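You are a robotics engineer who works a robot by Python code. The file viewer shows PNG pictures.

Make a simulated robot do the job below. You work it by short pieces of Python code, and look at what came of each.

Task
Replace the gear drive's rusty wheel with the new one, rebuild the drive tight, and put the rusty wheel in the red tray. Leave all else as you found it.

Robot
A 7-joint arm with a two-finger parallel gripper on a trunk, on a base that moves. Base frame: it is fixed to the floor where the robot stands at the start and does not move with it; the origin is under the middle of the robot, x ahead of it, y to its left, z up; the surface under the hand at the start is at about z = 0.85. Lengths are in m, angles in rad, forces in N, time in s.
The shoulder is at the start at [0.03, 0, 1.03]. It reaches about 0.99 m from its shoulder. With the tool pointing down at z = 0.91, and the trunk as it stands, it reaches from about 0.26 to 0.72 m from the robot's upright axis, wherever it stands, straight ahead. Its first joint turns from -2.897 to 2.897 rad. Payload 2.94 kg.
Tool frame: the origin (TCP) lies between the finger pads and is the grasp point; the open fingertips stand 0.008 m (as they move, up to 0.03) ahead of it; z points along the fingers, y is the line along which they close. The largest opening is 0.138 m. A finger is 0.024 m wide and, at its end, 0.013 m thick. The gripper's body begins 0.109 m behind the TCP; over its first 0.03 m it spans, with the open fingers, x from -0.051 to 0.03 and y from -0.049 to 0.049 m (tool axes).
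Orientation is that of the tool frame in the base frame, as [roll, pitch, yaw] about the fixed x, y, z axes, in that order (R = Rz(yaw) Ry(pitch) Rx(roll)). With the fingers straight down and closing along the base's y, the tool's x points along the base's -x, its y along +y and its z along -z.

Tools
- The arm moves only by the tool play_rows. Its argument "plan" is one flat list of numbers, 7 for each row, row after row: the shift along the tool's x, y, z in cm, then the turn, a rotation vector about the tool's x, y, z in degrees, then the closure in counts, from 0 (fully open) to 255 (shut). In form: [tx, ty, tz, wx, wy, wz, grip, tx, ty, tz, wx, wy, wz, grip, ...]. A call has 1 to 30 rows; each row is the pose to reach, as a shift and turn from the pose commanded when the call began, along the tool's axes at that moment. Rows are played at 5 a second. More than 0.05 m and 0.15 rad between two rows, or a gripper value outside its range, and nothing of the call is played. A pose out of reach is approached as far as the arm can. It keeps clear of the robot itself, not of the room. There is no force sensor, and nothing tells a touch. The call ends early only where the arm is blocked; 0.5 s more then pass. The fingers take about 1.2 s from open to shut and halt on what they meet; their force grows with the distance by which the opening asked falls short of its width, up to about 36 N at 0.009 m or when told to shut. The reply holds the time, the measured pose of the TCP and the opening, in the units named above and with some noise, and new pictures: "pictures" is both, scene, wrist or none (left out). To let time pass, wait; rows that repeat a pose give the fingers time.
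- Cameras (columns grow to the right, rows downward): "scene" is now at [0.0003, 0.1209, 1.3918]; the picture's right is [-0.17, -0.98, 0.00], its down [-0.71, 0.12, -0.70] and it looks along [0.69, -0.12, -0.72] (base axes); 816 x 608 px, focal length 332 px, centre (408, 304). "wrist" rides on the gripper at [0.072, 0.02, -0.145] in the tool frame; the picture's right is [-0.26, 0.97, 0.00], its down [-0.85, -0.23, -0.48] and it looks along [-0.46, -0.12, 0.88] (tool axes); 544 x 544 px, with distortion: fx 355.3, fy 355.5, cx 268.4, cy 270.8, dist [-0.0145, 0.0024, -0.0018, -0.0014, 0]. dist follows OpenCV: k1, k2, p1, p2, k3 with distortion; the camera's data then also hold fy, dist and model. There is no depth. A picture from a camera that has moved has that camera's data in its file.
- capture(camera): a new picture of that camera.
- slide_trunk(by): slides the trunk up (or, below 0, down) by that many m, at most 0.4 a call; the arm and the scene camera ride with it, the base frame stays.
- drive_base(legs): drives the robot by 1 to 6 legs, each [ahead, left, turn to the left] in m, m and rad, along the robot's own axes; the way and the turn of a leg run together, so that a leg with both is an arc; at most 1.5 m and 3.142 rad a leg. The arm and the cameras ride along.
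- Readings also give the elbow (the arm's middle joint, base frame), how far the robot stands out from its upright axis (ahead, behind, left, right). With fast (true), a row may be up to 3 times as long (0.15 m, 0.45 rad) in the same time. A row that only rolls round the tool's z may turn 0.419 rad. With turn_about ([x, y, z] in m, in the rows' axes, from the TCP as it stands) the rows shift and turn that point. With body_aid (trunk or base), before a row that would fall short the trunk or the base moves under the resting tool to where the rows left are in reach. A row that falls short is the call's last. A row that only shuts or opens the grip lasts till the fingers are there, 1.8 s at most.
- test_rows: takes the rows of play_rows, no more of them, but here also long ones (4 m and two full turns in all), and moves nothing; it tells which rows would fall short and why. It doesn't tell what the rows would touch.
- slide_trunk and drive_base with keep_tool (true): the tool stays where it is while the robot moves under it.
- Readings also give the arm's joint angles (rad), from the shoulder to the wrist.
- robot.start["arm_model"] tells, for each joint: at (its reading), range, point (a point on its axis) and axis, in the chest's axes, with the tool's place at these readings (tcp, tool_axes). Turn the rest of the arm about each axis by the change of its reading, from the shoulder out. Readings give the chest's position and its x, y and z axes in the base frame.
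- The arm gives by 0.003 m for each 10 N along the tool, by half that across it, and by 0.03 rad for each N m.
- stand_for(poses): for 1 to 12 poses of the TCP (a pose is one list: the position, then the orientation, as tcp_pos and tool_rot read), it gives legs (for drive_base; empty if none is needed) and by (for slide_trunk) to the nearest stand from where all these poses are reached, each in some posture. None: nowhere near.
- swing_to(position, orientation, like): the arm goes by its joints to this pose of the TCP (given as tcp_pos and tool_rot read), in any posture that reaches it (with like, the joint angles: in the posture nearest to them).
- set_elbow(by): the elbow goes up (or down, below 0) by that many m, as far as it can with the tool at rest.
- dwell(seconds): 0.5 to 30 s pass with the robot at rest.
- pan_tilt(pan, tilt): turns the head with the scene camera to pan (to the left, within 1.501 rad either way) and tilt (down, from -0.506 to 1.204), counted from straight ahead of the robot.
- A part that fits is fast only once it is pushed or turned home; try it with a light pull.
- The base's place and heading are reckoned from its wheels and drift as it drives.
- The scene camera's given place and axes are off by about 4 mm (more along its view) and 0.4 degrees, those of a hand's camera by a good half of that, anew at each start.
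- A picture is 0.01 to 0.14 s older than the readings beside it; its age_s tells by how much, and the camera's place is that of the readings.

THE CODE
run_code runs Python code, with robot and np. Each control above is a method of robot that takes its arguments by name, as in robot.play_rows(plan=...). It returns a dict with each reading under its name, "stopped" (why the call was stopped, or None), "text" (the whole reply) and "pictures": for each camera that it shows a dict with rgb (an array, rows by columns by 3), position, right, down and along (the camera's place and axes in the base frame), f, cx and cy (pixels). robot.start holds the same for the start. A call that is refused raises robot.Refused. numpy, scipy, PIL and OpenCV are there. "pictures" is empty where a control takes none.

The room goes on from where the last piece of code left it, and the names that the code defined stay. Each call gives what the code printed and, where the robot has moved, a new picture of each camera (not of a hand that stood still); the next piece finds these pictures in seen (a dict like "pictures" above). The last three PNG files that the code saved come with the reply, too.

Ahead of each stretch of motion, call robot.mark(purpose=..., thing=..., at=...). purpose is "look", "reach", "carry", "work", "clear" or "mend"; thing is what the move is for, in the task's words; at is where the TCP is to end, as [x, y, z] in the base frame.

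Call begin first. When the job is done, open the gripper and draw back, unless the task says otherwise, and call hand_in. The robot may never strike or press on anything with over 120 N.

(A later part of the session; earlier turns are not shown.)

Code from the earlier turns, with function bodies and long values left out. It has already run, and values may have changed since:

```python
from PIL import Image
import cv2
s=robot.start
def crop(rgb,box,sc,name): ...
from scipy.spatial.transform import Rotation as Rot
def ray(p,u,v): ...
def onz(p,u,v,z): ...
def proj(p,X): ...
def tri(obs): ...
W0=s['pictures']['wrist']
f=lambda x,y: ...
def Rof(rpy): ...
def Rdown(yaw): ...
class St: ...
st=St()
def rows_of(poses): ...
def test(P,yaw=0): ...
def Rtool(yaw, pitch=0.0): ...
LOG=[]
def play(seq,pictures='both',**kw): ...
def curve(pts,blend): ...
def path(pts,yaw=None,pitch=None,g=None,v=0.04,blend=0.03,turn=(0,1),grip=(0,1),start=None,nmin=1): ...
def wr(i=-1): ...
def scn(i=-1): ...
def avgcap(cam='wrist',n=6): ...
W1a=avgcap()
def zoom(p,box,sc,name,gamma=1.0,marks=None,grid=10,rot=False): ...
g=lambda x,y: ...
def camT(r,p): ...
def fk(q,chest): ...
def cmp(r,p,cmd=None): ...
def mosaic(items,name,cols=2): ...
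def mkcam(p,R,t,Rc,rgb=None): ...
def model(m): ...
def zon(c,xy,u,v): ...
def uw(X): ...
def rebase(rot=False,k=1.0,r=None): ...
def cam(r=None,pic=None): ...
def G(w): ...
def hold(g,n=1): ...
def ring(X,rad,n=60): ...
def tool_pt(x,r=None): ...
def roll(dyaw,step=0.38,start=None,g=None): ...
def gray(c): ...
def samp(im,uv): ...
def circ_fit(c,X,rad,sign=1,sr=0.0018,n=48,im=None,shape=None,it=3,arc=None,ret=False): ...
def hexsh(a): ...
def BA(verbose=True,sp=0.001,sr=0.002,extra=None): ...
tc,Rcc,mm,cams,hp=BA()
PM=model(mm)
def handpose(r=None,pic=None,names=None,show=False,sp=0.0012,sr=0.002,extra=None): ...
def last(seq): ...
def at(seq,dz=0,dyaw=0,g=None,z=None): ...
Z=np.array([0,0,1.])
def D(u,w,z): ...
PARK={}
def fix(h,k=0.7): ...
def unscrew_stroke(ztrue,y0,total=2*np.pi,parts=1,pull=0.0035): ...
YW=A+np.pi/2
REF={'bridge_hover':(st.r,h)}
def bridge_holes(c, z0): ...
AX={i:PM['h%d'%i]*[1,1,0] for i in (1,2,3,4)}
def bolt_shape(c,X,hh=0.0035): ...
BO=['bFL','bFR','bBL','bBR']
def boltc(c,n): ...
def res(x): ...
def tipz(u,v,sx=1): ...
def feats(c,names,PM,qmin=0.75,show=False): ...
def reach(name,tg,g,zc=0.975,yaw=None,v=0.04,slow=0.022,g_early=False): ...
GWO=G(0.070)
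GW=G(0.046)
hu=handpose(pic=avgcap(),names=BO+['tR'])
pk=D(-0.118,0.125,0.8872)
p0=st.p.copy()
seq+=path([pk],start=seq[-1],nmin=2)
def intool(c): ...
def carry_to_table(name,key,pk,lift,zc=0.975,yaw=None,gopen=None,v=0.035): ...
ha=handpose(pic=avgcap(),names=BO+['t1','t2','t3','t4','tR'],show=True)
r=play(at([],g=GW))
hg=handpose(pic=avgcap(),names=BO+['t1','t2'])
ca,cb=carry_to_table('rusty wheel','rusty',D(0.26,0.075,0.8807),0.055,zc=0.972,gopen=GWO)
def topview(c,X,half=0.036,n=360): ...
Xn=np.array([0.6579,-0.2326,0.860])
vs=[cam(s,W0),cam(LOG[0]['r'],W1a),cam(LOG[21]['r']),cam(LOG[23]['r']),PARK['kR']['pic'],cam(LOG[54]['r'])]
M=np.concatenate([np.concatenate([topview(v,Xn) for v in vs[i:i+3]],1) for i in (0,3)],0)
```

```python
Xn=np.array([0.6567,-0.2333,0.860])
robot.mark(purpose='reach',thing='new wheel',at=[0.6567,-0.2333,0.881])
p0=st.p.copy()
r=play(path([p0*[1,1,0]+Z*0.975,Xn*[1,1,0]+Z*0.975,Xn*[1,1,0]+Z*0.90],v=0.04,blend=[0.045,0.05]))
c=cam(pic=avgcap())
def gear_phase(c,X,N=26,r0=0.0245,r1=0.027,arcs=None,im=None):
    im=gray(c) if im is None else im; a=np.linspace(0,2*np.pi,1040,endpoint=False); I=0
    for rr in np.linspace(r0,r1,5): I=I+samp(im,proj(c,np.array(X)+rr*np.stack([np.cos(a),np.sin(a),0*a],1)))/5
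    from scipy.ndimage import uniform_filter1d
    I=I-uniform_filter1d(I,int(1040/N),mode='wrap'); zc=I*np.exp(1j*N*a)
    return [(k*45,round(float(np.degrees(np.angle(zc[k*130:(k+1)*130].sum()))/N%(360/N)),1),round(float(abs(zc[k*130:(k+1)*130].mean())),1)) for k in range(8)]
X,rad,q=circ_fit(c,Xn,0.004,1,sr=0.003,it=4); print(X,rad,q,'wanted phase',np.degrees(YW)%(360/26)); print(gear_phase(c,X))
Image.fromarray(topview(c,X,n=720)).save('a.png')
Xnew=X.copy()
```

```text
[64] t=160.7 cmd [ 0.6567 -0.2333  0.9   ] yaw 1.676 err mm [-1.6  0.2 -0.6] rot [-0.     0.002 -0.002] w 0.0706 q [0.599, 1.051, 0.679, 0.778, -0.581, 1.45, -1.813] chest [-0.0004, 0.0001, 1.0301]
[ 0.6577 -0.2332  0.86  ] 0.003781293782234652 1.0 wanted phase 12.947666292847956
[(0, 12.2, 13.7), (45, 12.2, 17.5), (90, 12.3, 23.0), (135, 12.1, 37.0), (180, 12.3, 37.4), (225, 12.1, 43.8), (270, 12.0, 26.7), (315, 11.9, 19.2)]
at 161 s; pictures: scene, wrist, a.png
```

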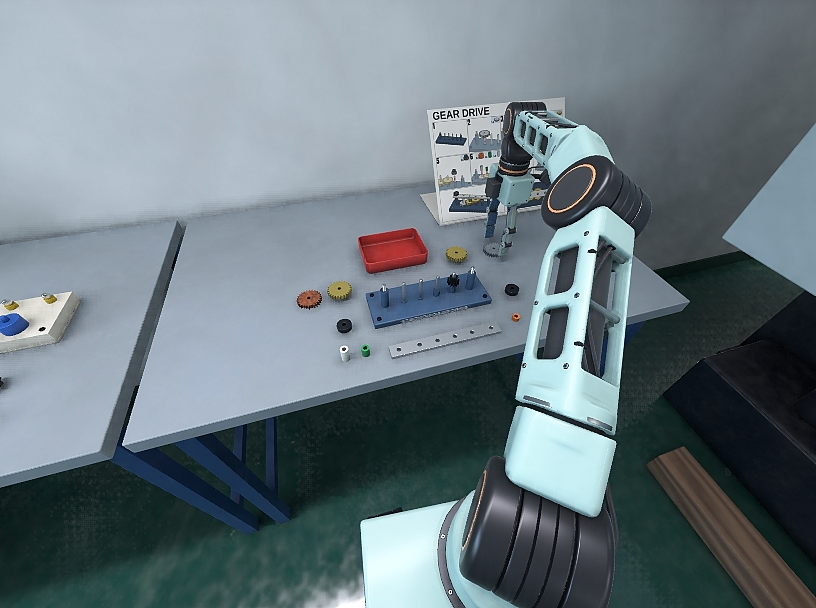

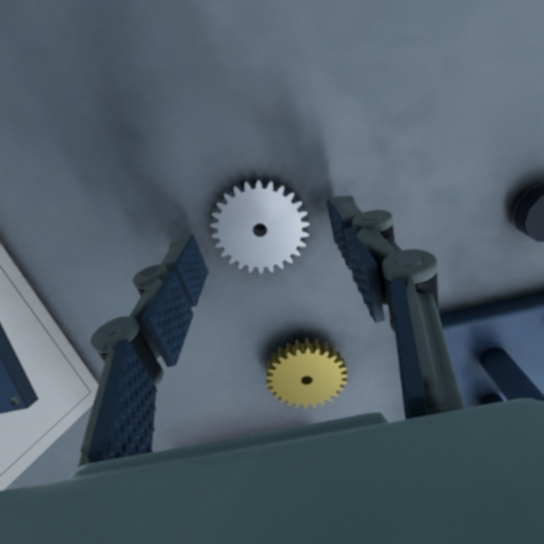

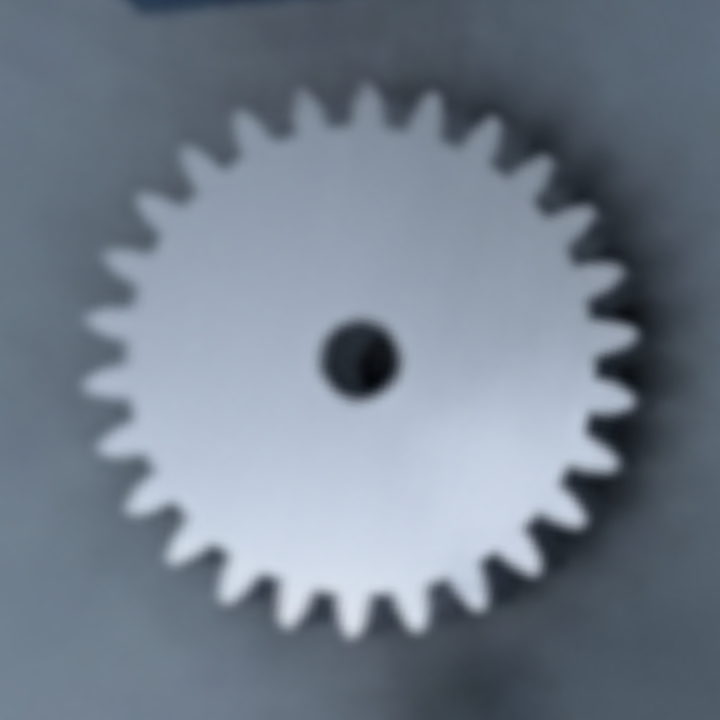

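```python
d=Xnew-np.array(st.r['tcp_pos']); tg=st.p+[d[0],d[1],0]; tg[2]=0.8815
seq=path([tg+Z*0.008,tg],v=0.012,blend=0.004,yaw=YW-0.012,g=G(0.066)); seq+=at(seq); seq+=at(seq,g=GW)
r=play(seq); cg=cam(pic=avgcap()); REF['new_grip']=(r,cg,st.p.copy())
assert 0.053<r['gripper_width']<0.057
def gear_in_tool(c,z):
    ct=intool(c); X,rad,q=circ_fit(ct,[0,0,z],0.004,1,sr=0.0025,it=4); ph=gear_phase(ct,X); print('   in tool',np.round(X*1e3,2),round(rad*1e3,2),q,[(p[1],p[2]) for p in ph]); return X
gear_in_tool(cg,0.0205); gear_in_tool(PARK['rusty']['held'],0.020); gear_in_tool(PARK['w2']['held'],0.0165)
tg=AX[1]+Z*0.9545; p0=st.p.copy()
robot.mark(purpose='carry',thing='new wheel, onto the first axle',at=list(map(float,AX[1]+Z*0.8985)))
seq=path([p0*[1,1,0]+Z*0.975,tg*[1,1,0]+Z*0.975,tg+Z*0.004],v=0.035,blend=[0.045,0.017],yaw=YW); seq+=path([tg],start=seq[-1])
r=play(seq); h=handpose(pic=avgcap(),names=BO+['t3','t4','tR'],show=True); Xin=gear_in_tool(h[2],0.0205)
zoom(h[2],(160,30,380,400),3,'b.png',.8)
```

```text
[65] t=162.1 cmd [ 0.6593 -0.2334  0.8815] yaw 1.664 err mm [-0.1 -1.2 -0.3] rot [-0.     0.003  0.003] w 0.0554 q [0.595, 1.075, 0.668, 0.782, -0.585, 1.422, -1.803] chest [-0.0003, 0.0001, 1.0301]
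   in tool [-0.42  0.2  20.5 ] 3.79 1.0 [(0.3, 36.2), (13.3, 10.8), (0.1, 28.3), (0.0, 24.3), (0.2, 16.9), (0.1, 15.6), (0.5, 17.3), (0.4, 23.5)]
   in tool [-0.34  0.1  20.  ] 3.94 1.0 [(0.3, 11.2), (13.8, 5.9), (4.4, 2.4), (6.4, 11.1), (6.9, 11.9), (8.5, 3.3), (13.7, 9.5), (13.6, 12.3)]
   in tool [-0.17 -0.03 16.5 ] 3.89 1.0 [(13.8, 20.1), (13.4, 7.3), (0.3, 23.3), (0.0, 17.0), (0.0, 10.9), (13.5, 12.0), (13.8, 16.7), (13.7, 17.3)]
[66] t=165.8 cmd [0.5021 0.0366 0.9545] yaw 1.676 err mm [-0.8 -0.8 -0.3] rot [-0.001 -0.002 -0.002] w 0.0554 q [0.607, 0.456, 0.888, 1.735, -0.387, 1.138, -1.276] chest [-0.0002, 0.0001, 1.0303]
bFL [1.69 0.16] 2.88 0.62
bBL [-0.14 -0.22] 4.39 0.95
t3 [-0.75 -0.07] 2.55 0.94
   seen ['bBL', 't3'] true [501.81  35.86 954.37] true-cmd [-0.25 -0.74 -0.13] rot [-1.  -0.9  0.3] cost 1.3
   in tool [-0.39  0.22 20.5 ] 3.78 1.0 [(0.3, 36.4), (0.2, 17.9), (0.3, 33.3), (0.1, 36.8), (0.3, 31.2), (13.8, 20.4), (0.1, 22.8), (0.1, 28.7)]
at 166 s; pictures: scene, wrist, b.png
```

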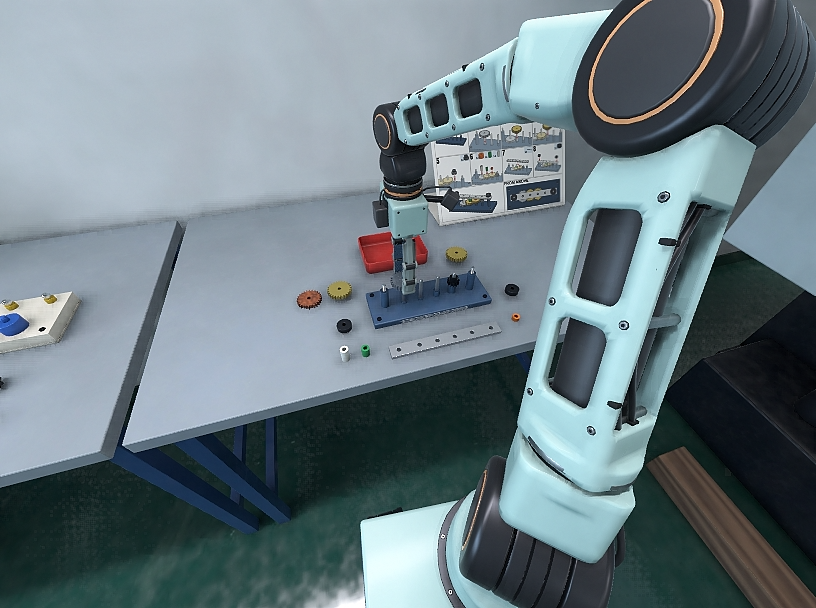

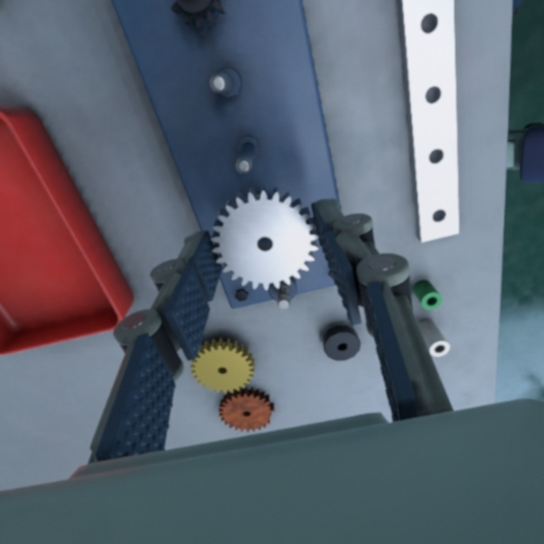

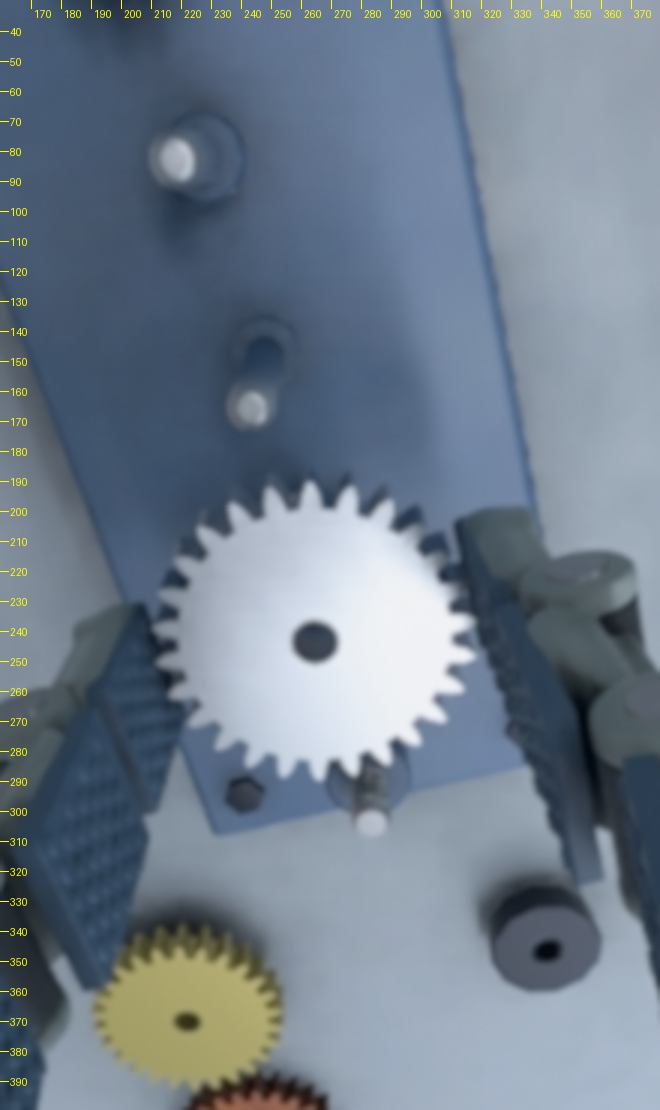

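```python
def align_target(h,Xin,axle,k=0.9):
    hole=h[0]+h[1].apply(Xin); e=(hole-axle)*[1,1,0]; print('   hole off by',np.round(e[:2]*1e3,2)); return st.p-k*e
tg=align_target(h,Xin,AX[1])
z0=st.r['tcp_pos'][2]
r=play(path([tg-Z*0.002,tg-Z*0.011],v=0.004,blend=0.001)); h=handpose(pic=avgcap(n=4),names=BO+['t3','t4','tR']); gear_in_tool(h[2],0.0205)
ca=h[2]
if h[0][2]<st.p[2]+0.002:
    tg=st.p.copy(); tg[2]=0.8985
    r=play(path([tg+Z*0.003],v=0.011)+[(tg,st.yaw,0,st.g)]); h=handpose(pic=avgcap(),names=BO+['t1','t2','t3'],show=True); gear_in_tool(h[2],0.0205)
mosaic([(ca,(180,140,360,360),3.5,.9),(h[2],(180,140,360,360),3.5,.9)],'a.png')
```

```text
hole off by [-0.49 -0.39]
[67] t=166.8 cmd [0.5025 0.037  0.9435] yaw 1.676 err mm [-0.5 -1.1  0. ] rot [-0.003 -0.001 -0.002] w 0.0554 q [0.597, 0.469, 0.878, 1.747, -0.403, 1.115, -1.264] chest [-0.0003, -0.0001, 1.0304]
   seen ['bBL'] true [501.98  36.09 943.62] true-cmd [-0.52 -0.86  0.12] rot [-2.9 -0.9 -2.3] cost 0.0
   in tool [-0.2   0.31 20.5 ] 3.89 1.0 [(0.3, 34.6), (0.5, 17.0), (0.7, 33.6), (0.5, 39.1), (0.3, 31.7), (13.5, 20.9), (13.5, 21.5), (13.6, 26.9)]
[68] t=168.2 cmd [0.5025 0.037  0.8985] yaw 1.676 err mm [ 0.1 -1.   1.3] rot [-0.006  0.001 -0.002] w 0.0554 q [0.579, 0.536, 0.86, 1.801, -0.475, 1.025, -1.208] chest [-0.0005, -0.0001, 1.0302]
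bFL [ 0.19 -0.61] 4.59 0.62
bBL [ 0.2  -0.78] 4.28 0.91
t1 [-0.12  0.12] 2.83 0.77
t2 [0.92 0.01] 3.23 0.69
t3 [-0.09  0.23] 2.33 0.77
   seen ['bBL'] true [502.33  36.5  900.12] true-cmd [-0.17 -0.45  1.62] rot [-6.   1.  -2.3] cost 0.2
   in tool [-0.4  0.1 20.5] 3.98 0.6458333333333334 [(0.4, 40.5), (13.7, 22.2), (0.1, 38.0), (13.8, 35.6), (13.3, 13.1), (13.8, 24.5), (0.4, 25.6), (0.5, 16.1)]
at 168 s; pictures: scene, wrist, a.png
```

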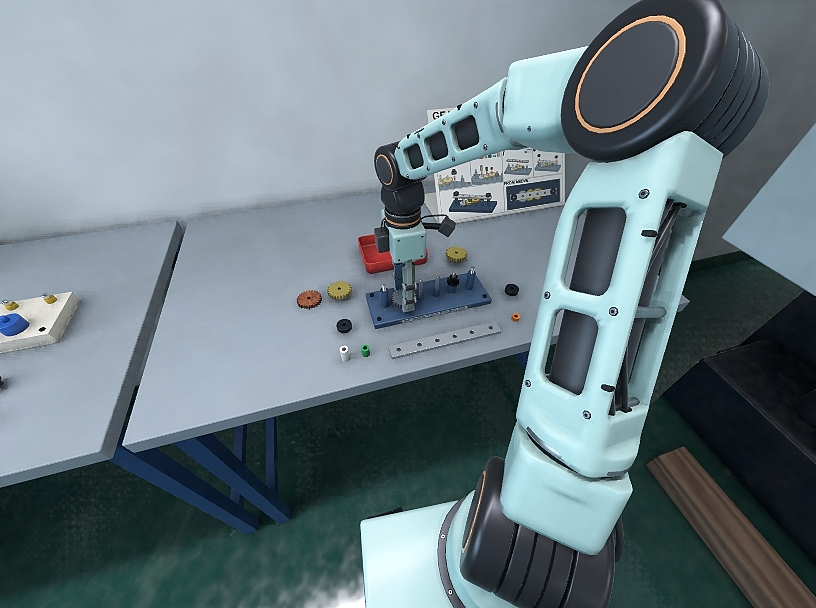

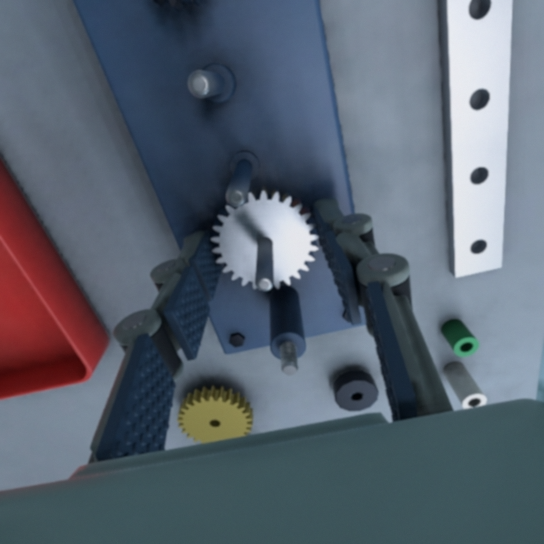

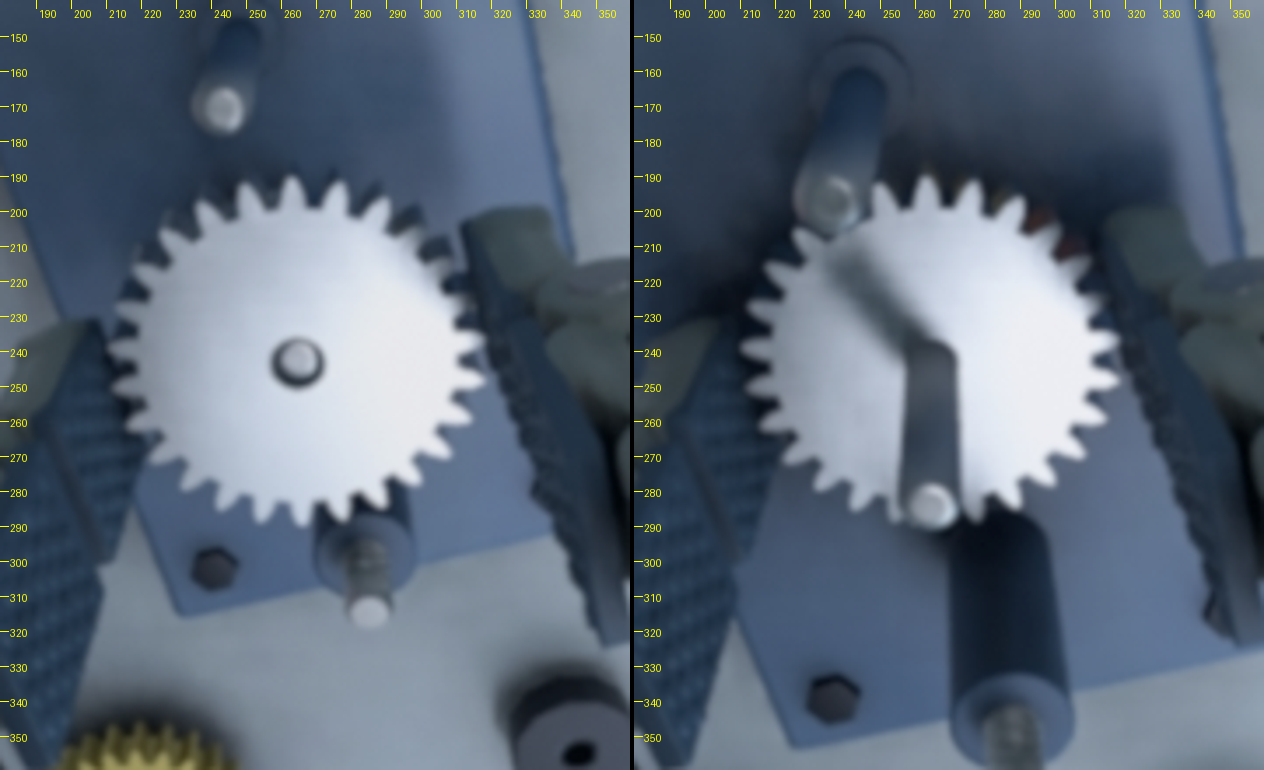

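```python
robot.mark(purpose='clear',thing='new wheel',at=list(map(float,st.p+Z*0.03)))
r=play(at([],g=GWO)); h=handpose(pic=avgcap(),names=BO+['t1','t2','t3'],show=True); REF['new_seated']=(r,h)
def gear_fit(c,X0,im=None,N=26,show=True,arcs=range(8),Rt=0.028):
    """centre fixed on the axle line: height from the tooth pattern"""
    out=[]
    for z in np.arange(-0.003,0.0031,0.0005):
        ph=gear_phase(c,np.array(X0)+Z*z,N=N,im=im); p=np.array([ph[k][1] for k in arcs]); w=np.array([ph[k][2] for k in arcs])
        zc=(w*np.exp(2j*np.pi*p/(360/N))).sum(); out.append((abs(zc)/w.sum(),X0[2]+z,np.angle(zc)/2/np.pi*360/N%(360/N)))
    return np.round(max(out),4)
print(gear_phase(h[2],AX[1]+Z*0.878)); print(gear_fit(h[2],AX[1]+Z*0.878))
mosaic([(REF['w1_grip'][2],(180,140,360,360),3.5,.9),(h[2],(180,140,360,360),3.5,.9)],'a.png')
def park_target(key,z):
    P=PARK[key]; X=circ_fit(intool(P['pic']),[0,0,z],0.004,1,sr=0.0025,it=4)[0]; Xh=circ_fit(intool(P['held']),[0,0,z],0.004,1,sr=0.0025,it=4)[0]
    return P['p']+Rtool(P['yaw']).apply((X-Xh)*[1,1,0])*0.5
r=reach('lower yellow wheel',park_target('w2',0.0165),GWO)
c=cam(pic=avgcap()); Xin=gear_in_tool(c,0.0165)
```

```text
[69] t=169.0 cmd [0.5025 0.037  0.8985] yaw 1.676 err mm [ 0.3 -0.3 -0.9] rot [ 0.002 -0.003 -0.003] w 0.0702 q [0.585, 0.538, 0.862, 1.806, -0.471, 1.016, -1.211] chest [-0.0003, 0.0001, 1.0301]
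bFL [ 0.52 -1.08] 4.44 0.98
bBL [ 0.4  -1.19] 4.27 0.87
t1 [-0.18 -0.33] 2.78 0.88
t2 [ 0.8 -0.3] 3.24 0.52
t3 [-0.3   0.12] 2.59 0.65
   seen ['bFL'] true [502.38  37.34 898.15] true-cmd [-0.12  0.39 -0.35] rot [ 2.5 -3.3 -3.4] cost 0.3
[(0, 0.0, 25.6), (45, 13.0, 11.1), (90, 11.9, 31.8), (135, 11.2, 42.1), (180, 11.4, 44.4), (225, 12.3, 41.1), (270, 13.3, 14.2), (315, 13.8, 25.3)]
[ 0.9978  0.8795 12.6126]
[70] t=171.7 cmd [0.563  0.1766 0.8872] yaw 1.676 err mm [0.5 0.6 0.5] rot [ 0.002 -0.    -0.002] w 0.0702 q [0.182, 0.768, 0.794, 1.45, -0.567, 1.162, -0.974] chest [-0.0002, 0.0001, 1.03]
   in tool [ 0.52  0.55 16.5 ] 3.87 1.0 [(0.0, 23.7), (13.7, 32.2), (0.2, 30.2), (13.7, 22.8), (13.8, 16.7), (13.3, 11.6), (13.6, 15.8), (13.6, 17.3)]
at 172 s; pictures: scene, wrist, a.png
```

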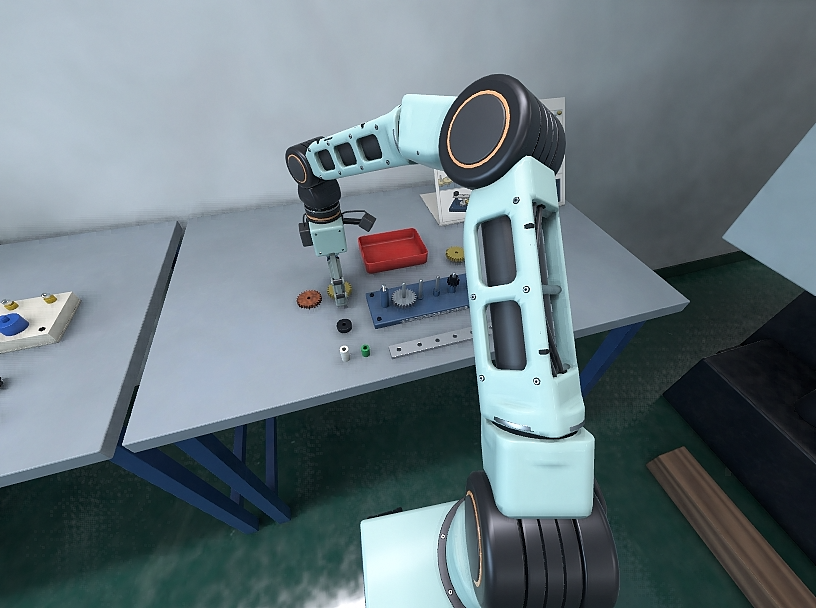

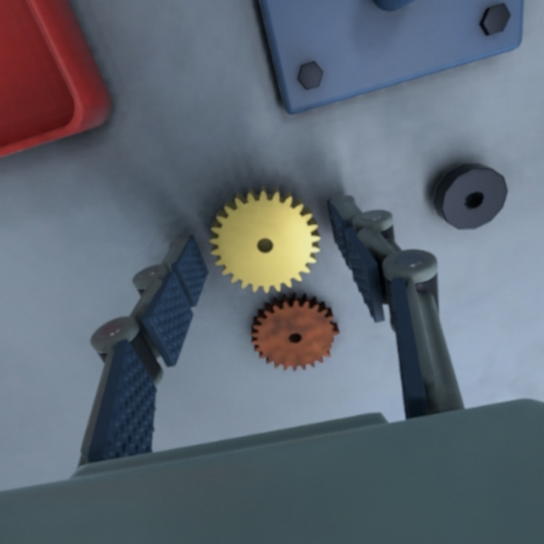

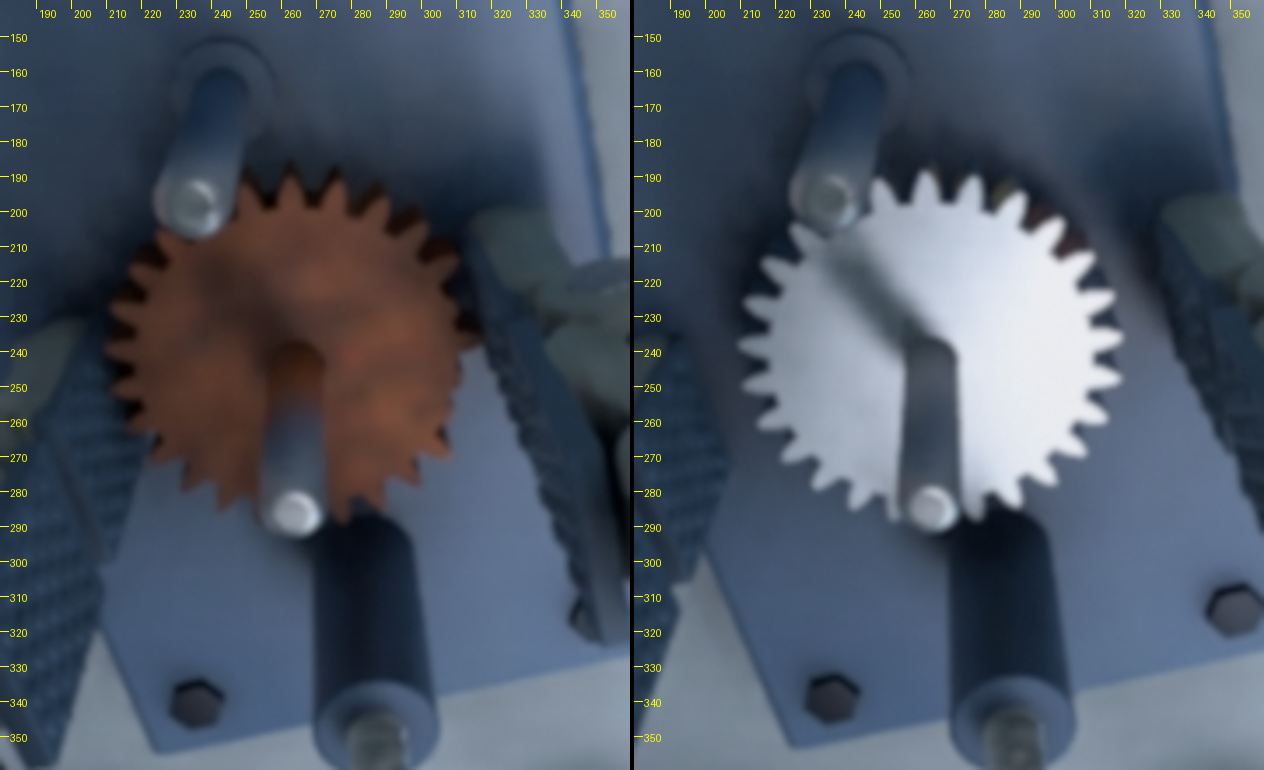

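```python
r=play(at([],g=GW)); cg=cam(pic=avgcap()); assert 0.053<r['gripper_width']<0.057
gear_in_tool(cg,0.0165)
def carry_to_hover(name,axle,zh,zfin,zc=0.977,yaw=None):
    tg=axle*[1,1,0]+Z*zh; p0=st.p.copy(); zc=max(zc,zh+0.014)
    robot.mark(purpose='carry',thing=name,at=list(map(float,axle*[1,1,0]+Z*zfin)))
    seq=path([p0*[1,1,0]+Z*zc,tg*[1,1,0]+Z*zc,tg+Z*0.004],v=0.035,blend=[0.04,zc-zh-0.004],yaw=yaw,turn=(0.1,0.9)); seq+=path([tg],start=seq[-1])
    return play(seq)
r=carry_to_hover('lower yellow wheel, onto the second axle',AX[2],0.9615,0.9057)
h=handpose(pic=avgcap(),names=BO+['t3','t4','tR'],show=True); Xin=gear_in_tool(h[2],0.0165)
zoom(h[2],(160,30,380,400),3,'b.png',.8,marks=[proj(h[2],PM[n]) for n in ['t1','t3','t4','tL','bFL','bBL']])
```

```text
[71] t=172.8 cmd [0.563  0.1766 0.8872] yaw 1.676 err mm [0.4 0.6 0.8] rot [ 0.002 -0.    -0.002] w 0.0552 q [0.18, 0.768, 0.794, 1.45, -0.567, 1.164, -0.974] chest [-0.0003, 0.0001, 1.03]
   in tool [ 0.61  0.16 16.5 ] 3.87 1.0 [(13.8, 20.4), (13.0, 4.6), (0.3, 22.0), (13.8, 22.4), (13.8, 17.7), (13.3, 14.2), (13.8, 16.9), (13.6, 17.1)]
[72] t=175.3 cmd [ 0.506  -0.0011  0.9615] yaw 1.676 err mm [ 0.2 -0.3 -0.5] rot [ 0.002 -0.    -0.002] w 0.0552 q [0.689, 0.457, 0.897, 1.71, -0.384, 1.162, -1.36] chest [-0.0002, 0.0002, 1.0302]
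bFL [ 1.05 -0.66] 4.31 0.79
bBL [ 1.04 -0.78] 4.33 0.91
t3 [ 0.27 -0.5 ] 2.45 0.85
t4 [ 0.32 -0.2 ] 2.5 0.92
   seen ['bBL', 't4'] true [505.58  -1.22 961.63] true-cmd [-0.45 -0.12  0.13] rot [2.2 0.4 0.5] cost 1.6
   in tool [ 0.58  0.15 16.5 ] 3.85 1.0 [(0.1, 31.9), (13.8, 16.8), (0.2, 25.4), (0.8, 9.0), (13.7, 23.2), (13.3, 19.0), (13.6, 23.0), (13.5, 24.7)]
at 175 s; pictures: scene, wrist, b.png
```

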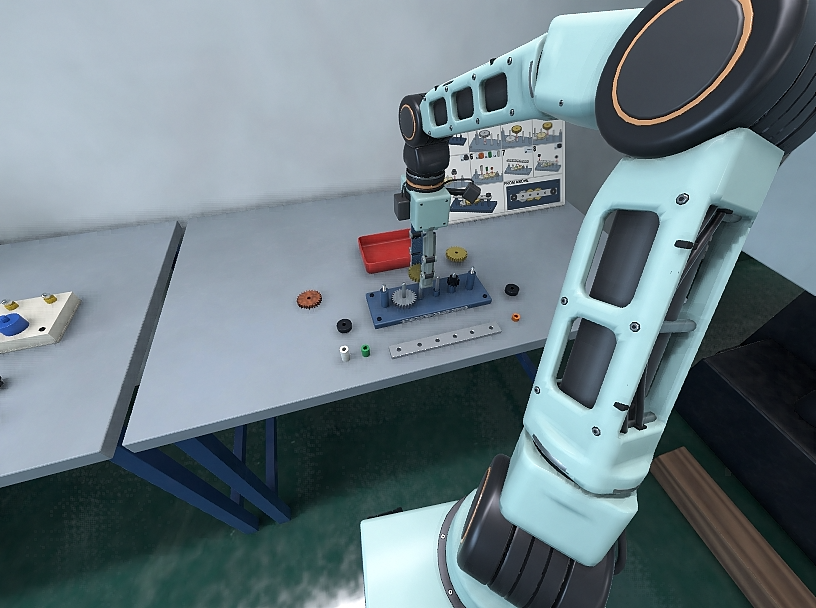

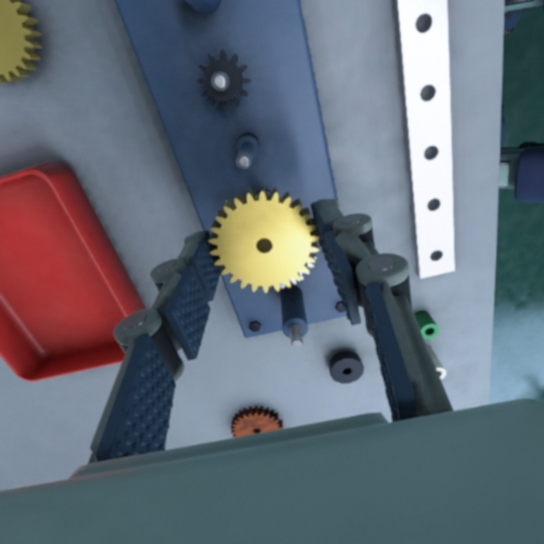

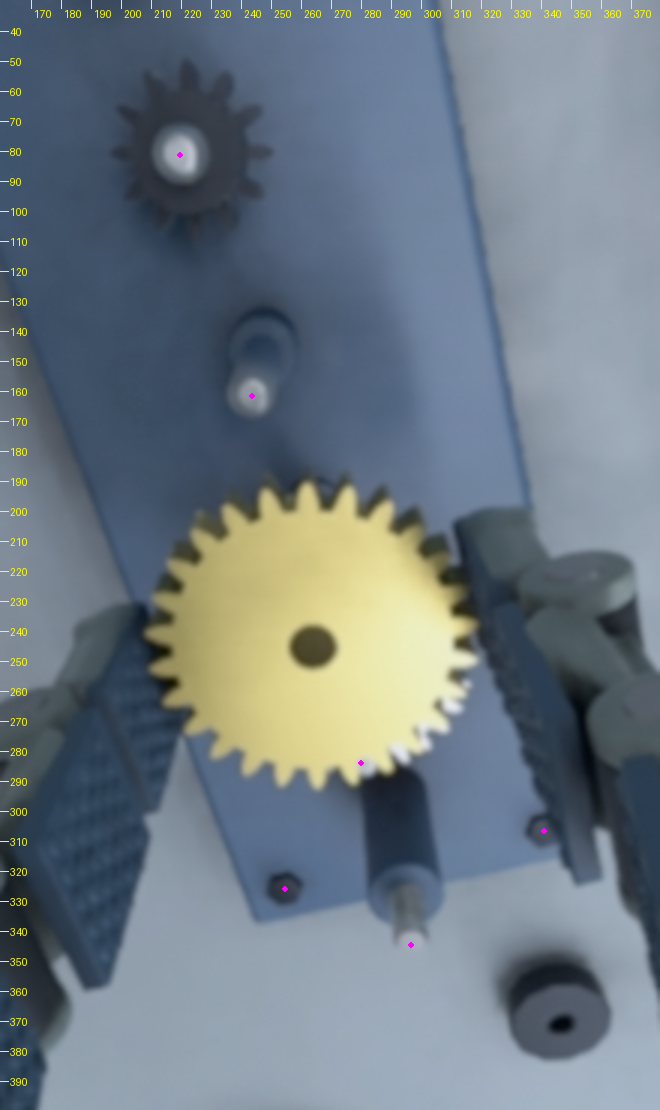

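```python
def sunk(h,tol=0.0022): return h[0][2]<st.p[2]+tol
Xin=np.array([0.00025,0.0001,0.0172])
tg=align_target(h,Xin,AX[2]); N2=BO+['t3','t4','t2']
r=play(path([tg-Z*0.002,tg-Z*0.011],v=0.004,blend=0.001)); h=handpose(pic=avgcap(n=4),names=BO+['t3','t4']); ims=[h[2]]
if sunk(h):
    tg=st.p.copy(); tg[2]=0.9115
    r=play(path([tg+Z*0.007],v=0.012)+[(tg+Z*0.003,st.yaw,0,st.g),(tg,st.yaw,0,st.g)]); h=handpose(pic=avgcap(n=4),names=N2); ims.append(h[2])
    if sunk(h):
        tg[2]=0.9057; r=play(path([tg],v=0.004)); h=handpose(pic=avgcap(),names=N2,show=True); ims.append(h[2])
ims.append(REF['w2_grip'][2])
mosaic([(c_,(180,160,360,360),3,.9) for c_ in ims],'a.png')
```

```text
hole off by [-0.53 -0.34]
[73] t=176.4 cmd [ 0.5065 -0.0008  0.9505] yaw 1.676 err mm [-0.  -0.5 -0.2] rot [ 0.002 -0.    -0.002] w 0.0552 q [0.679, 0.473, 0.887, 1.724, -0.398, 1.14, -1.349] chest [-0.0002, 0.0001, 1.0302]
   seen ['bBL', 't4'] true [506.33  -1.12 950.74] true-cmd [-0.19 -0.33  0.24] rot [2.  0.4 0.8] cost 1.6
[74] t=177.8 cmd [ 0.5065 -0.0008  0.9115] yaw 1.676 err mm [-0.7 -0.  -0.9] rot [ 0.002 -0.    -0.002] w 0.0552 q [0.651, 0.52, 0.848, 1.778, -0.443, 1.049, -1.314] chest [-0.0001, 0.0001, 1.0302]
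   seen ['bBL', 't2'] true [506.66  -0.4  910.21] true-cmd [ 0.14  0.39 -1.29] rot [1.8 0.9 0.5] cost 2.3
[75] t=178.4 cmd [ 0.5065 -0.0008  0.9057] yaw 1.676 err mm [-0.  -0.4 -0.4] rot [ 0.002 -0.    -0.002] w 0.0552 q [0.646, 0.527, 0.843, 1.782, -0.449, 1.04, -1.309] chest [-0.0004, 0.0001, 1.0303]
bFL [ 0.54 -1.84] 4.34 0.89
bBL [ 0.32 -1.71] 4.25 0.98
t3 [ 0.46 -0.34] 3.27 0.62
t4 [ 0.53 -0.2 ] 3.29 0.73
t2 [-0.31 -1.28] 2.49 0.92
   seen ['bFL', 'bBL', 't2'] true [506.59  -0.42 906.26] true-cmd [0.08 0.37 0.56] rot [2.5 2.2 0.5] cost 3.4
at 178 s; pictures: scene, wrist, a.png
```

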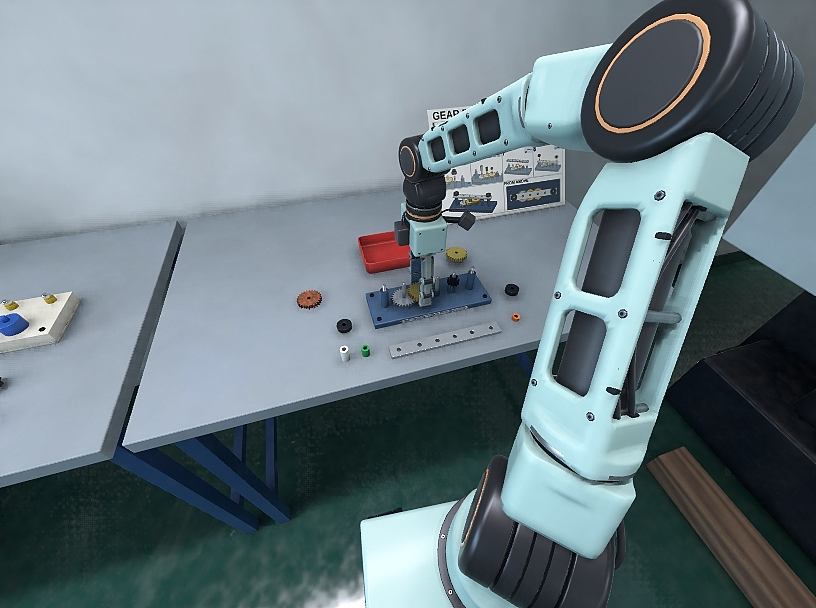

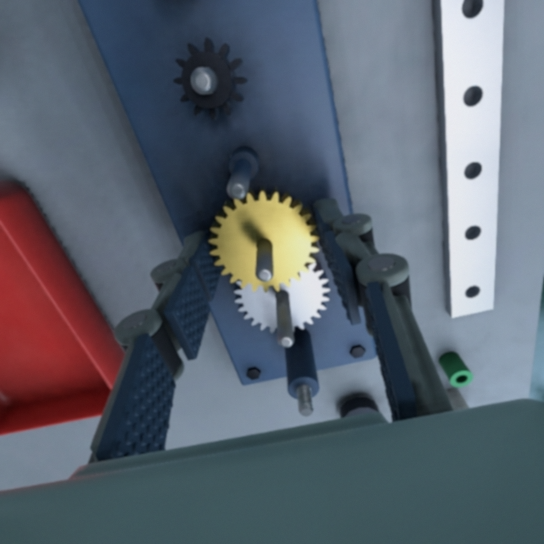

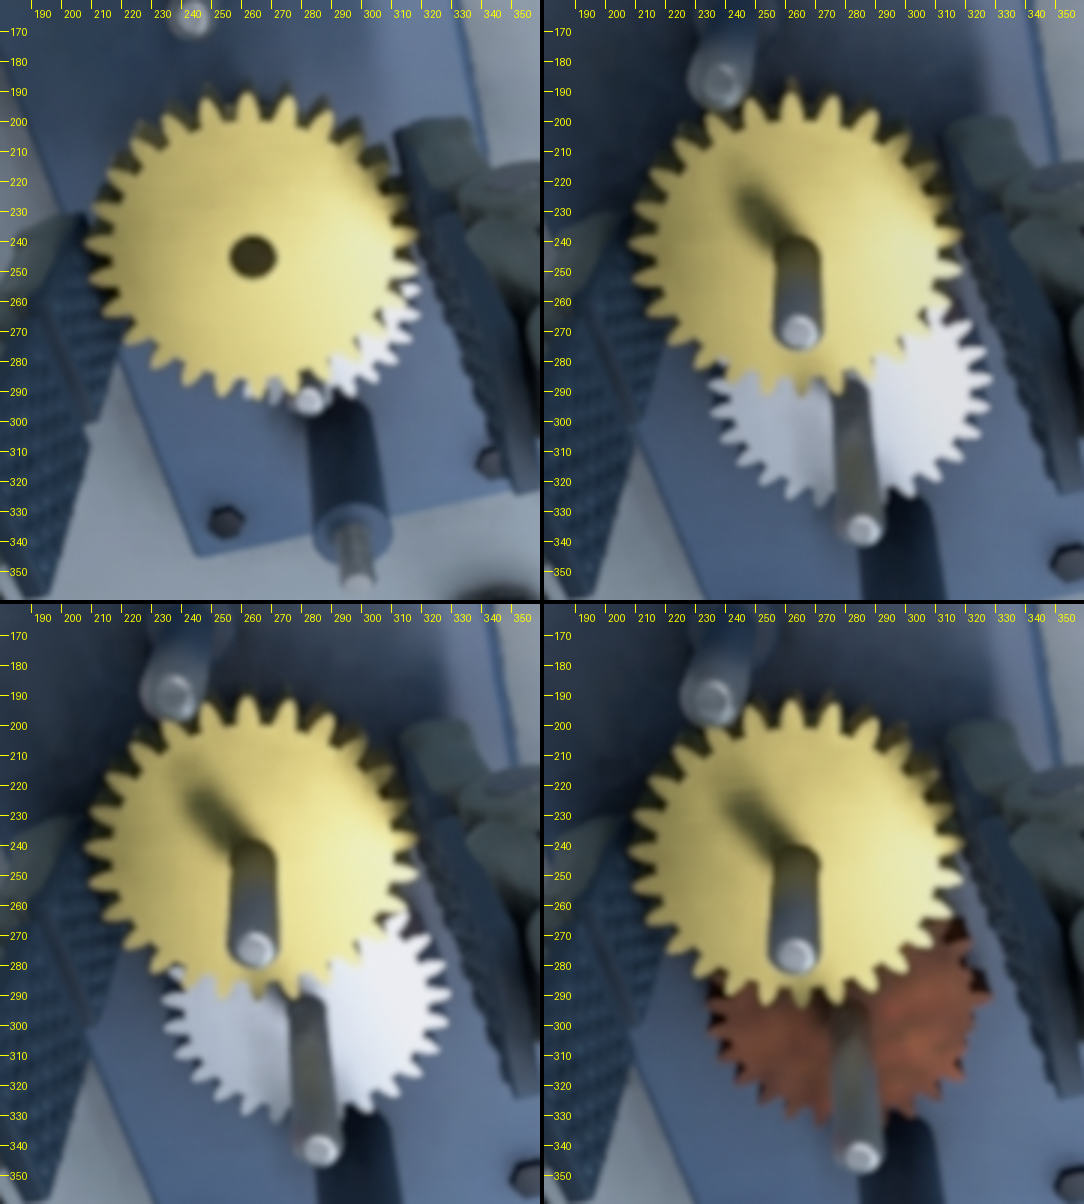

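```python
robot.mark(purpose='clear',thing='lower yellow wheel',at=list(map(float,st.p+Z*0.03)))
r=play(at([],g=GWO)); h=handpose(pic=avgcap(),names=N2); REF['w2_seated']=(r,h)
print(gear_fit(h[2],AX[2]+Z*0.8893),gear_phase(h[2],AX[2]+Z*0.8893)); hs=h
r=reach('upper yellow wheel',PARK['w3']['p']-Z*0.0003,GWO)
c=cam(pic=avgcap()); Xin=gear_in_tool(c,0.0165)
if np.abs(Xin[:2]).max()<0.002:
    r=play(at([],g=GW)); cg=cam(pic=avgcap()); assert 0.053<r['gripper_width']<0.057
    r=carry_to_hover('upper yellow wheel, onto the third axle',AX[3],0.9615,0.9166)
    h=handpose(pic=avgcap(),names=BO+['t4','tR'],show=True); Xin=gear_in_tool(h[2],0.0165)
    mosaic([(hs[2],(180,120,360,400),3,.8),(h[2],(180,120,360,400),3,.8),(REF['w3_up'][2],(180,120,360,400),3,.8)],'a.png',cols=3)
```

```text
[76] t=179.0 cmd [ 0.5065 -0.0008  0.9057] yaw 1.676 err mm [-0.1 -0.   0. ] rot [ 0.002 -0.    -0.002] w 0.0704 q [0.644, 0.527, 0.841, 1.784, -0.45, 1.037, -1.309] chest [-0.0003, 0.0001, 1.0302]
   seen ['bFL', 'bBL', 't2'] true [506.62  -0.41 905.28] true-cmd [ 0.11  0.38 -0.42] rot [2.1 1.7 0.7] cost 3.0
[ 0.9389  0.8903 13.4199] [(0, 13.6, 21.8), (45, 8.7, 1.3), (90, 9.5, 5.1), (135, 11.9, 29.5), (180, 12.9, 38.7), (225, 13.7, 35.4), (270, 0.7, 26.2), (315, 0.3, 22.6)]
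[77] t=182.1 cmd [ 0.6447 -0.1242  0.8869] yaw 1.676 err mm [0.9 0.6 0.3] rot [ 0.002 -0.    -0.002] w 0.0704 q [0.555, 0.929, 0.719, 1.103, -0.578, 1.304, -1.573] chest [-0.0003, 0.0001, 1.0298]
   in tool [ 1.18 -0.2  16.5 ] 3.87 1.0 [(0.1, 31.3), (13.6, 33.1), (0.2, 32.4), (13.8, 18.1), (13.8, 11.4), (13.3, 12.3), (13.7, 17.3), (13.7, 22.6)]
[78] t=182.8 cmd [ 0.6447 -0.1242  0.8869] yaw 1.676 err mm [1.  0.6 0.2] rot [ 0.002 -0.    -0.002] w 0.0549 q [0.555, 0.927, 0.719, 1.103, -0.578, 1.302, -1.573] chest [-0.0003, 0.0001, 1.0298]
[79] t=185.2 cmd [ 0.51   -0.0388  0.9615] yaw 1.676 err mm [ 0.3  0.3 -1. ] rot [ 0.002  0.002 -0.002] w 0.0549 q [0.747, 0.471, 0.881, 1.689, -0.389, 1.171, -1.436] chest [-0.0002, 0.0001, 1.0305]
bFL [ 0.69 -0.35] 4.42 0.91
bBL [ 0.84 -0.33] 4.25 0.95
bBR [0.58 0.41] 4.56 1.1
t4 [ 0.23 -0.03] 2.45 0.85
tR [0.48 0.28] 3.04 1.0
   seen ['bFL', 'bBL', 'bBR', 'tR'] true [509.72 -38.76 961.18] true-cmd [-0.29  0.03 -0.32] rot [ 1.5  3.  -2.2] cost 1.5
   in tool [ 1.12  0.09 16.5 ] 3.85 1.0 [(0.1, 33.4), (0.1, 15.0), (0.1, 25.2), (2.1, 4.5), (0.1, 10.8), (13.5, 19.3), (13.7, 22.0), (13.6, 24.5)]
at 185 s; pictures: scene, wrist, a.png
```

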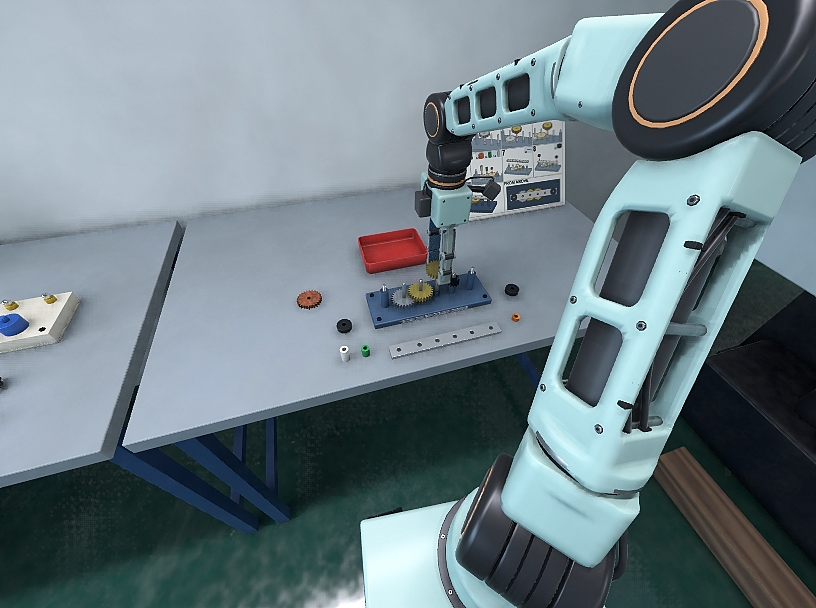

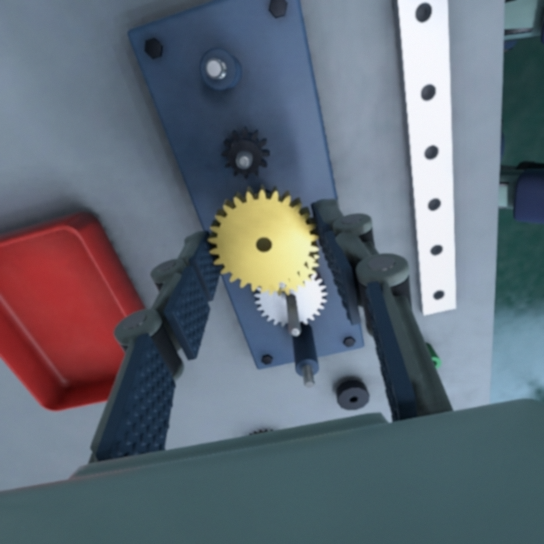

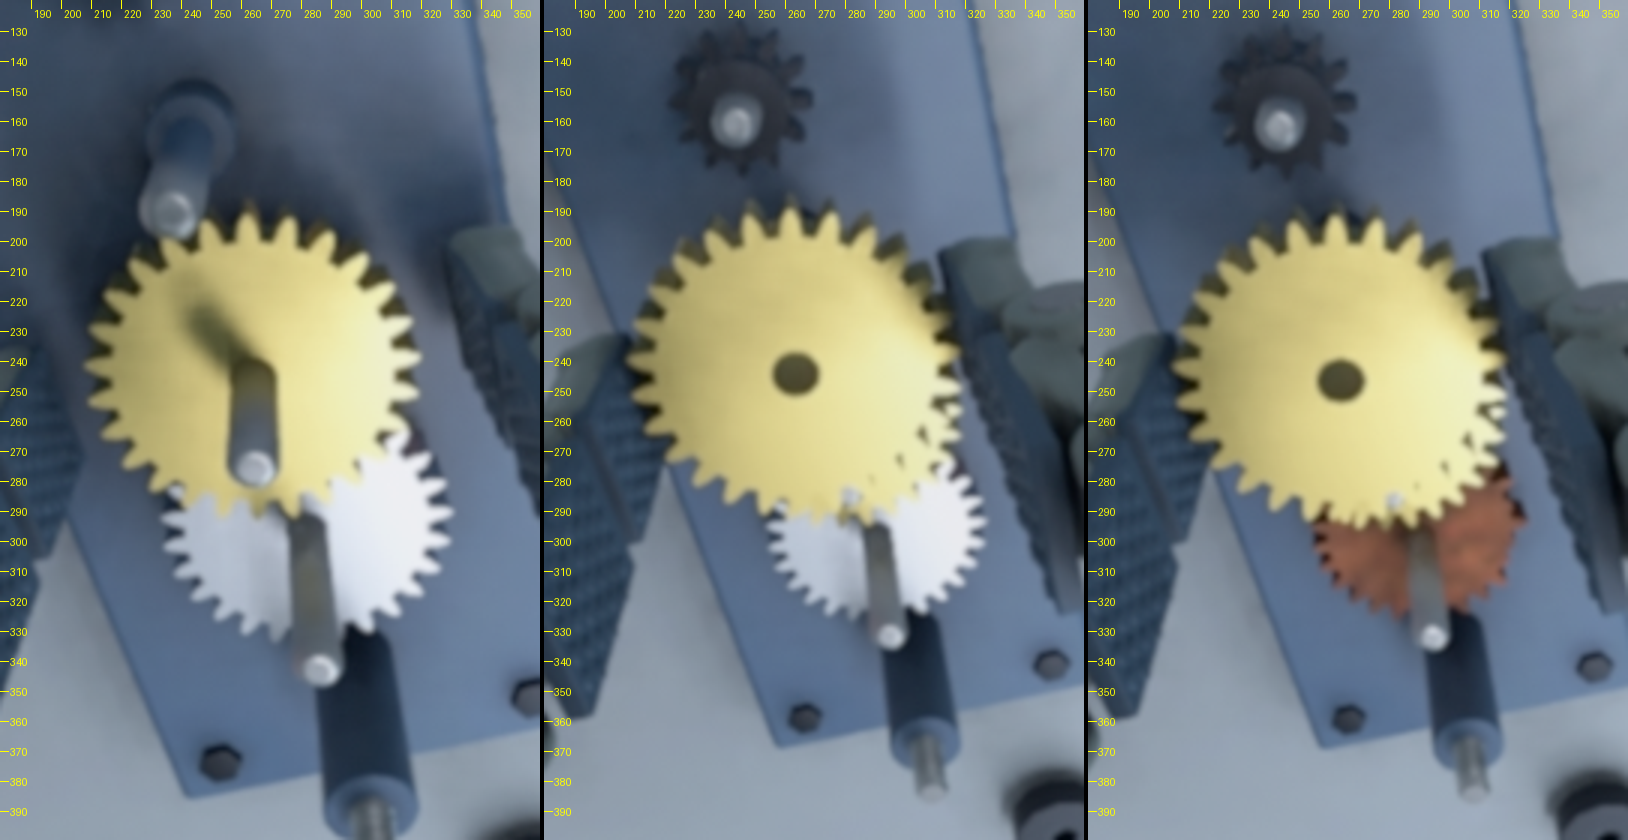

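```python
Xin=np.array([0.00095,0.0001,0.0169])
tg=align_target(h,Xin,AX[3],k=1.0); N3=BO+['t3','t4','tR']
r=play(path([tg-Z*0.002,tg-Z*0.011],v=0.004,blend=0.001)); h=handpose(pic=avgcap(n=4),names=BO+['tR','t4']); ims=[h[2]]
if sunk(h):
    tg=st.p.copy(); tg[2]=0.9225
    r=play(path([tg+Z*0.007],v=0.012)+[(tg+Z*0.003,st.yaw,0,st.g),(tg,st.yaw,0,st.g)]); h=handpose(pic=avgcap(n=4),names=N3); ims.append(h[2])
    if sunk(h):
        tg[2]=0.9165; r=play(path([tg],v=0.004)); h=handpose(pic=avgcap(),names=N3,show=True); ims.append(h[2])
ims.append(REF['w3_grip'][2])
mosaic([(c_,(180,130,360,340),3,.9) for c_ in ims],'a.png')
```

```text
hole off by [-0.35 -0.9 ]
[80] t=186.3 cmd [ 0.5104 -0.0379  0.9505] yaw 1.676 err mm [-0.9 -0.9  0. ] rot [-0.     0.002 -0.002] w 0.0549 q [0.737, 0.483, 0.871, 1.702, -0.401, 1.147, -1.428] chest [-0.0002, 0.0001, 1.0305]
   seen ['bFL', 'bBL', 'bBR', 'tR'] true [510.27 -37.95 951.08] true-cmd [-0.09 -0.06  0.58] rot [ 0.2  2.9 -2. ] cost 1.9
[81] t=187.6 cmd [ 0.5104 -0.0379  0.9225] yaw 1.676 err mm [ 0.7  0.2 -1.3] rot [ 0.002  0.002 -0.002] w 0.0549 q [0.719, 0.518, 0.845, 1.744, -0.433, 1.08, -1.403] chest [-0.0001, 0.0001, 1.0305]
   seen ['bFL', 'bBL', 'bBR', 't3'] true [510.22 -37.92 922.13] true-cmd [-0.14 -0.03 -0.37] rot [-0.3  4.3 -2.2] cost 6.0
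[82] t=188.3 cmd [ 0.5104 -0.0379  0.9165] yaw 1.676 err mm [0.1 1.2 0.2] rot [ 0.002 -0.    -0.002] w 0.0549 q [0.73, 0.532, 0.864, 1.751, -0.454, 1.073, -1.386] chest [0.0005, -0.0004, 1.031]
bFL [0.41 0.61] 4.39 0.83
bBL [0.7  0.66] 4.21 0.95
bBR [0.24 1.48] 4.51 1.1
t3 [-0.03  0.62] 2.5 0.96
t4 [0.71 1.33] 3.3 0.73
tR [0.03 1.3 ] 3.03 0.79
   seen ['bBL', 'bBR', 't3'] true [510.24 -37.92 917.7 ] true-cmd [-0.12 -0.03  1.2 ] rot [ 0.2  3.8 -2.1] cost 6.0
at 188 s; pictures: scene, wrist, a.png
```

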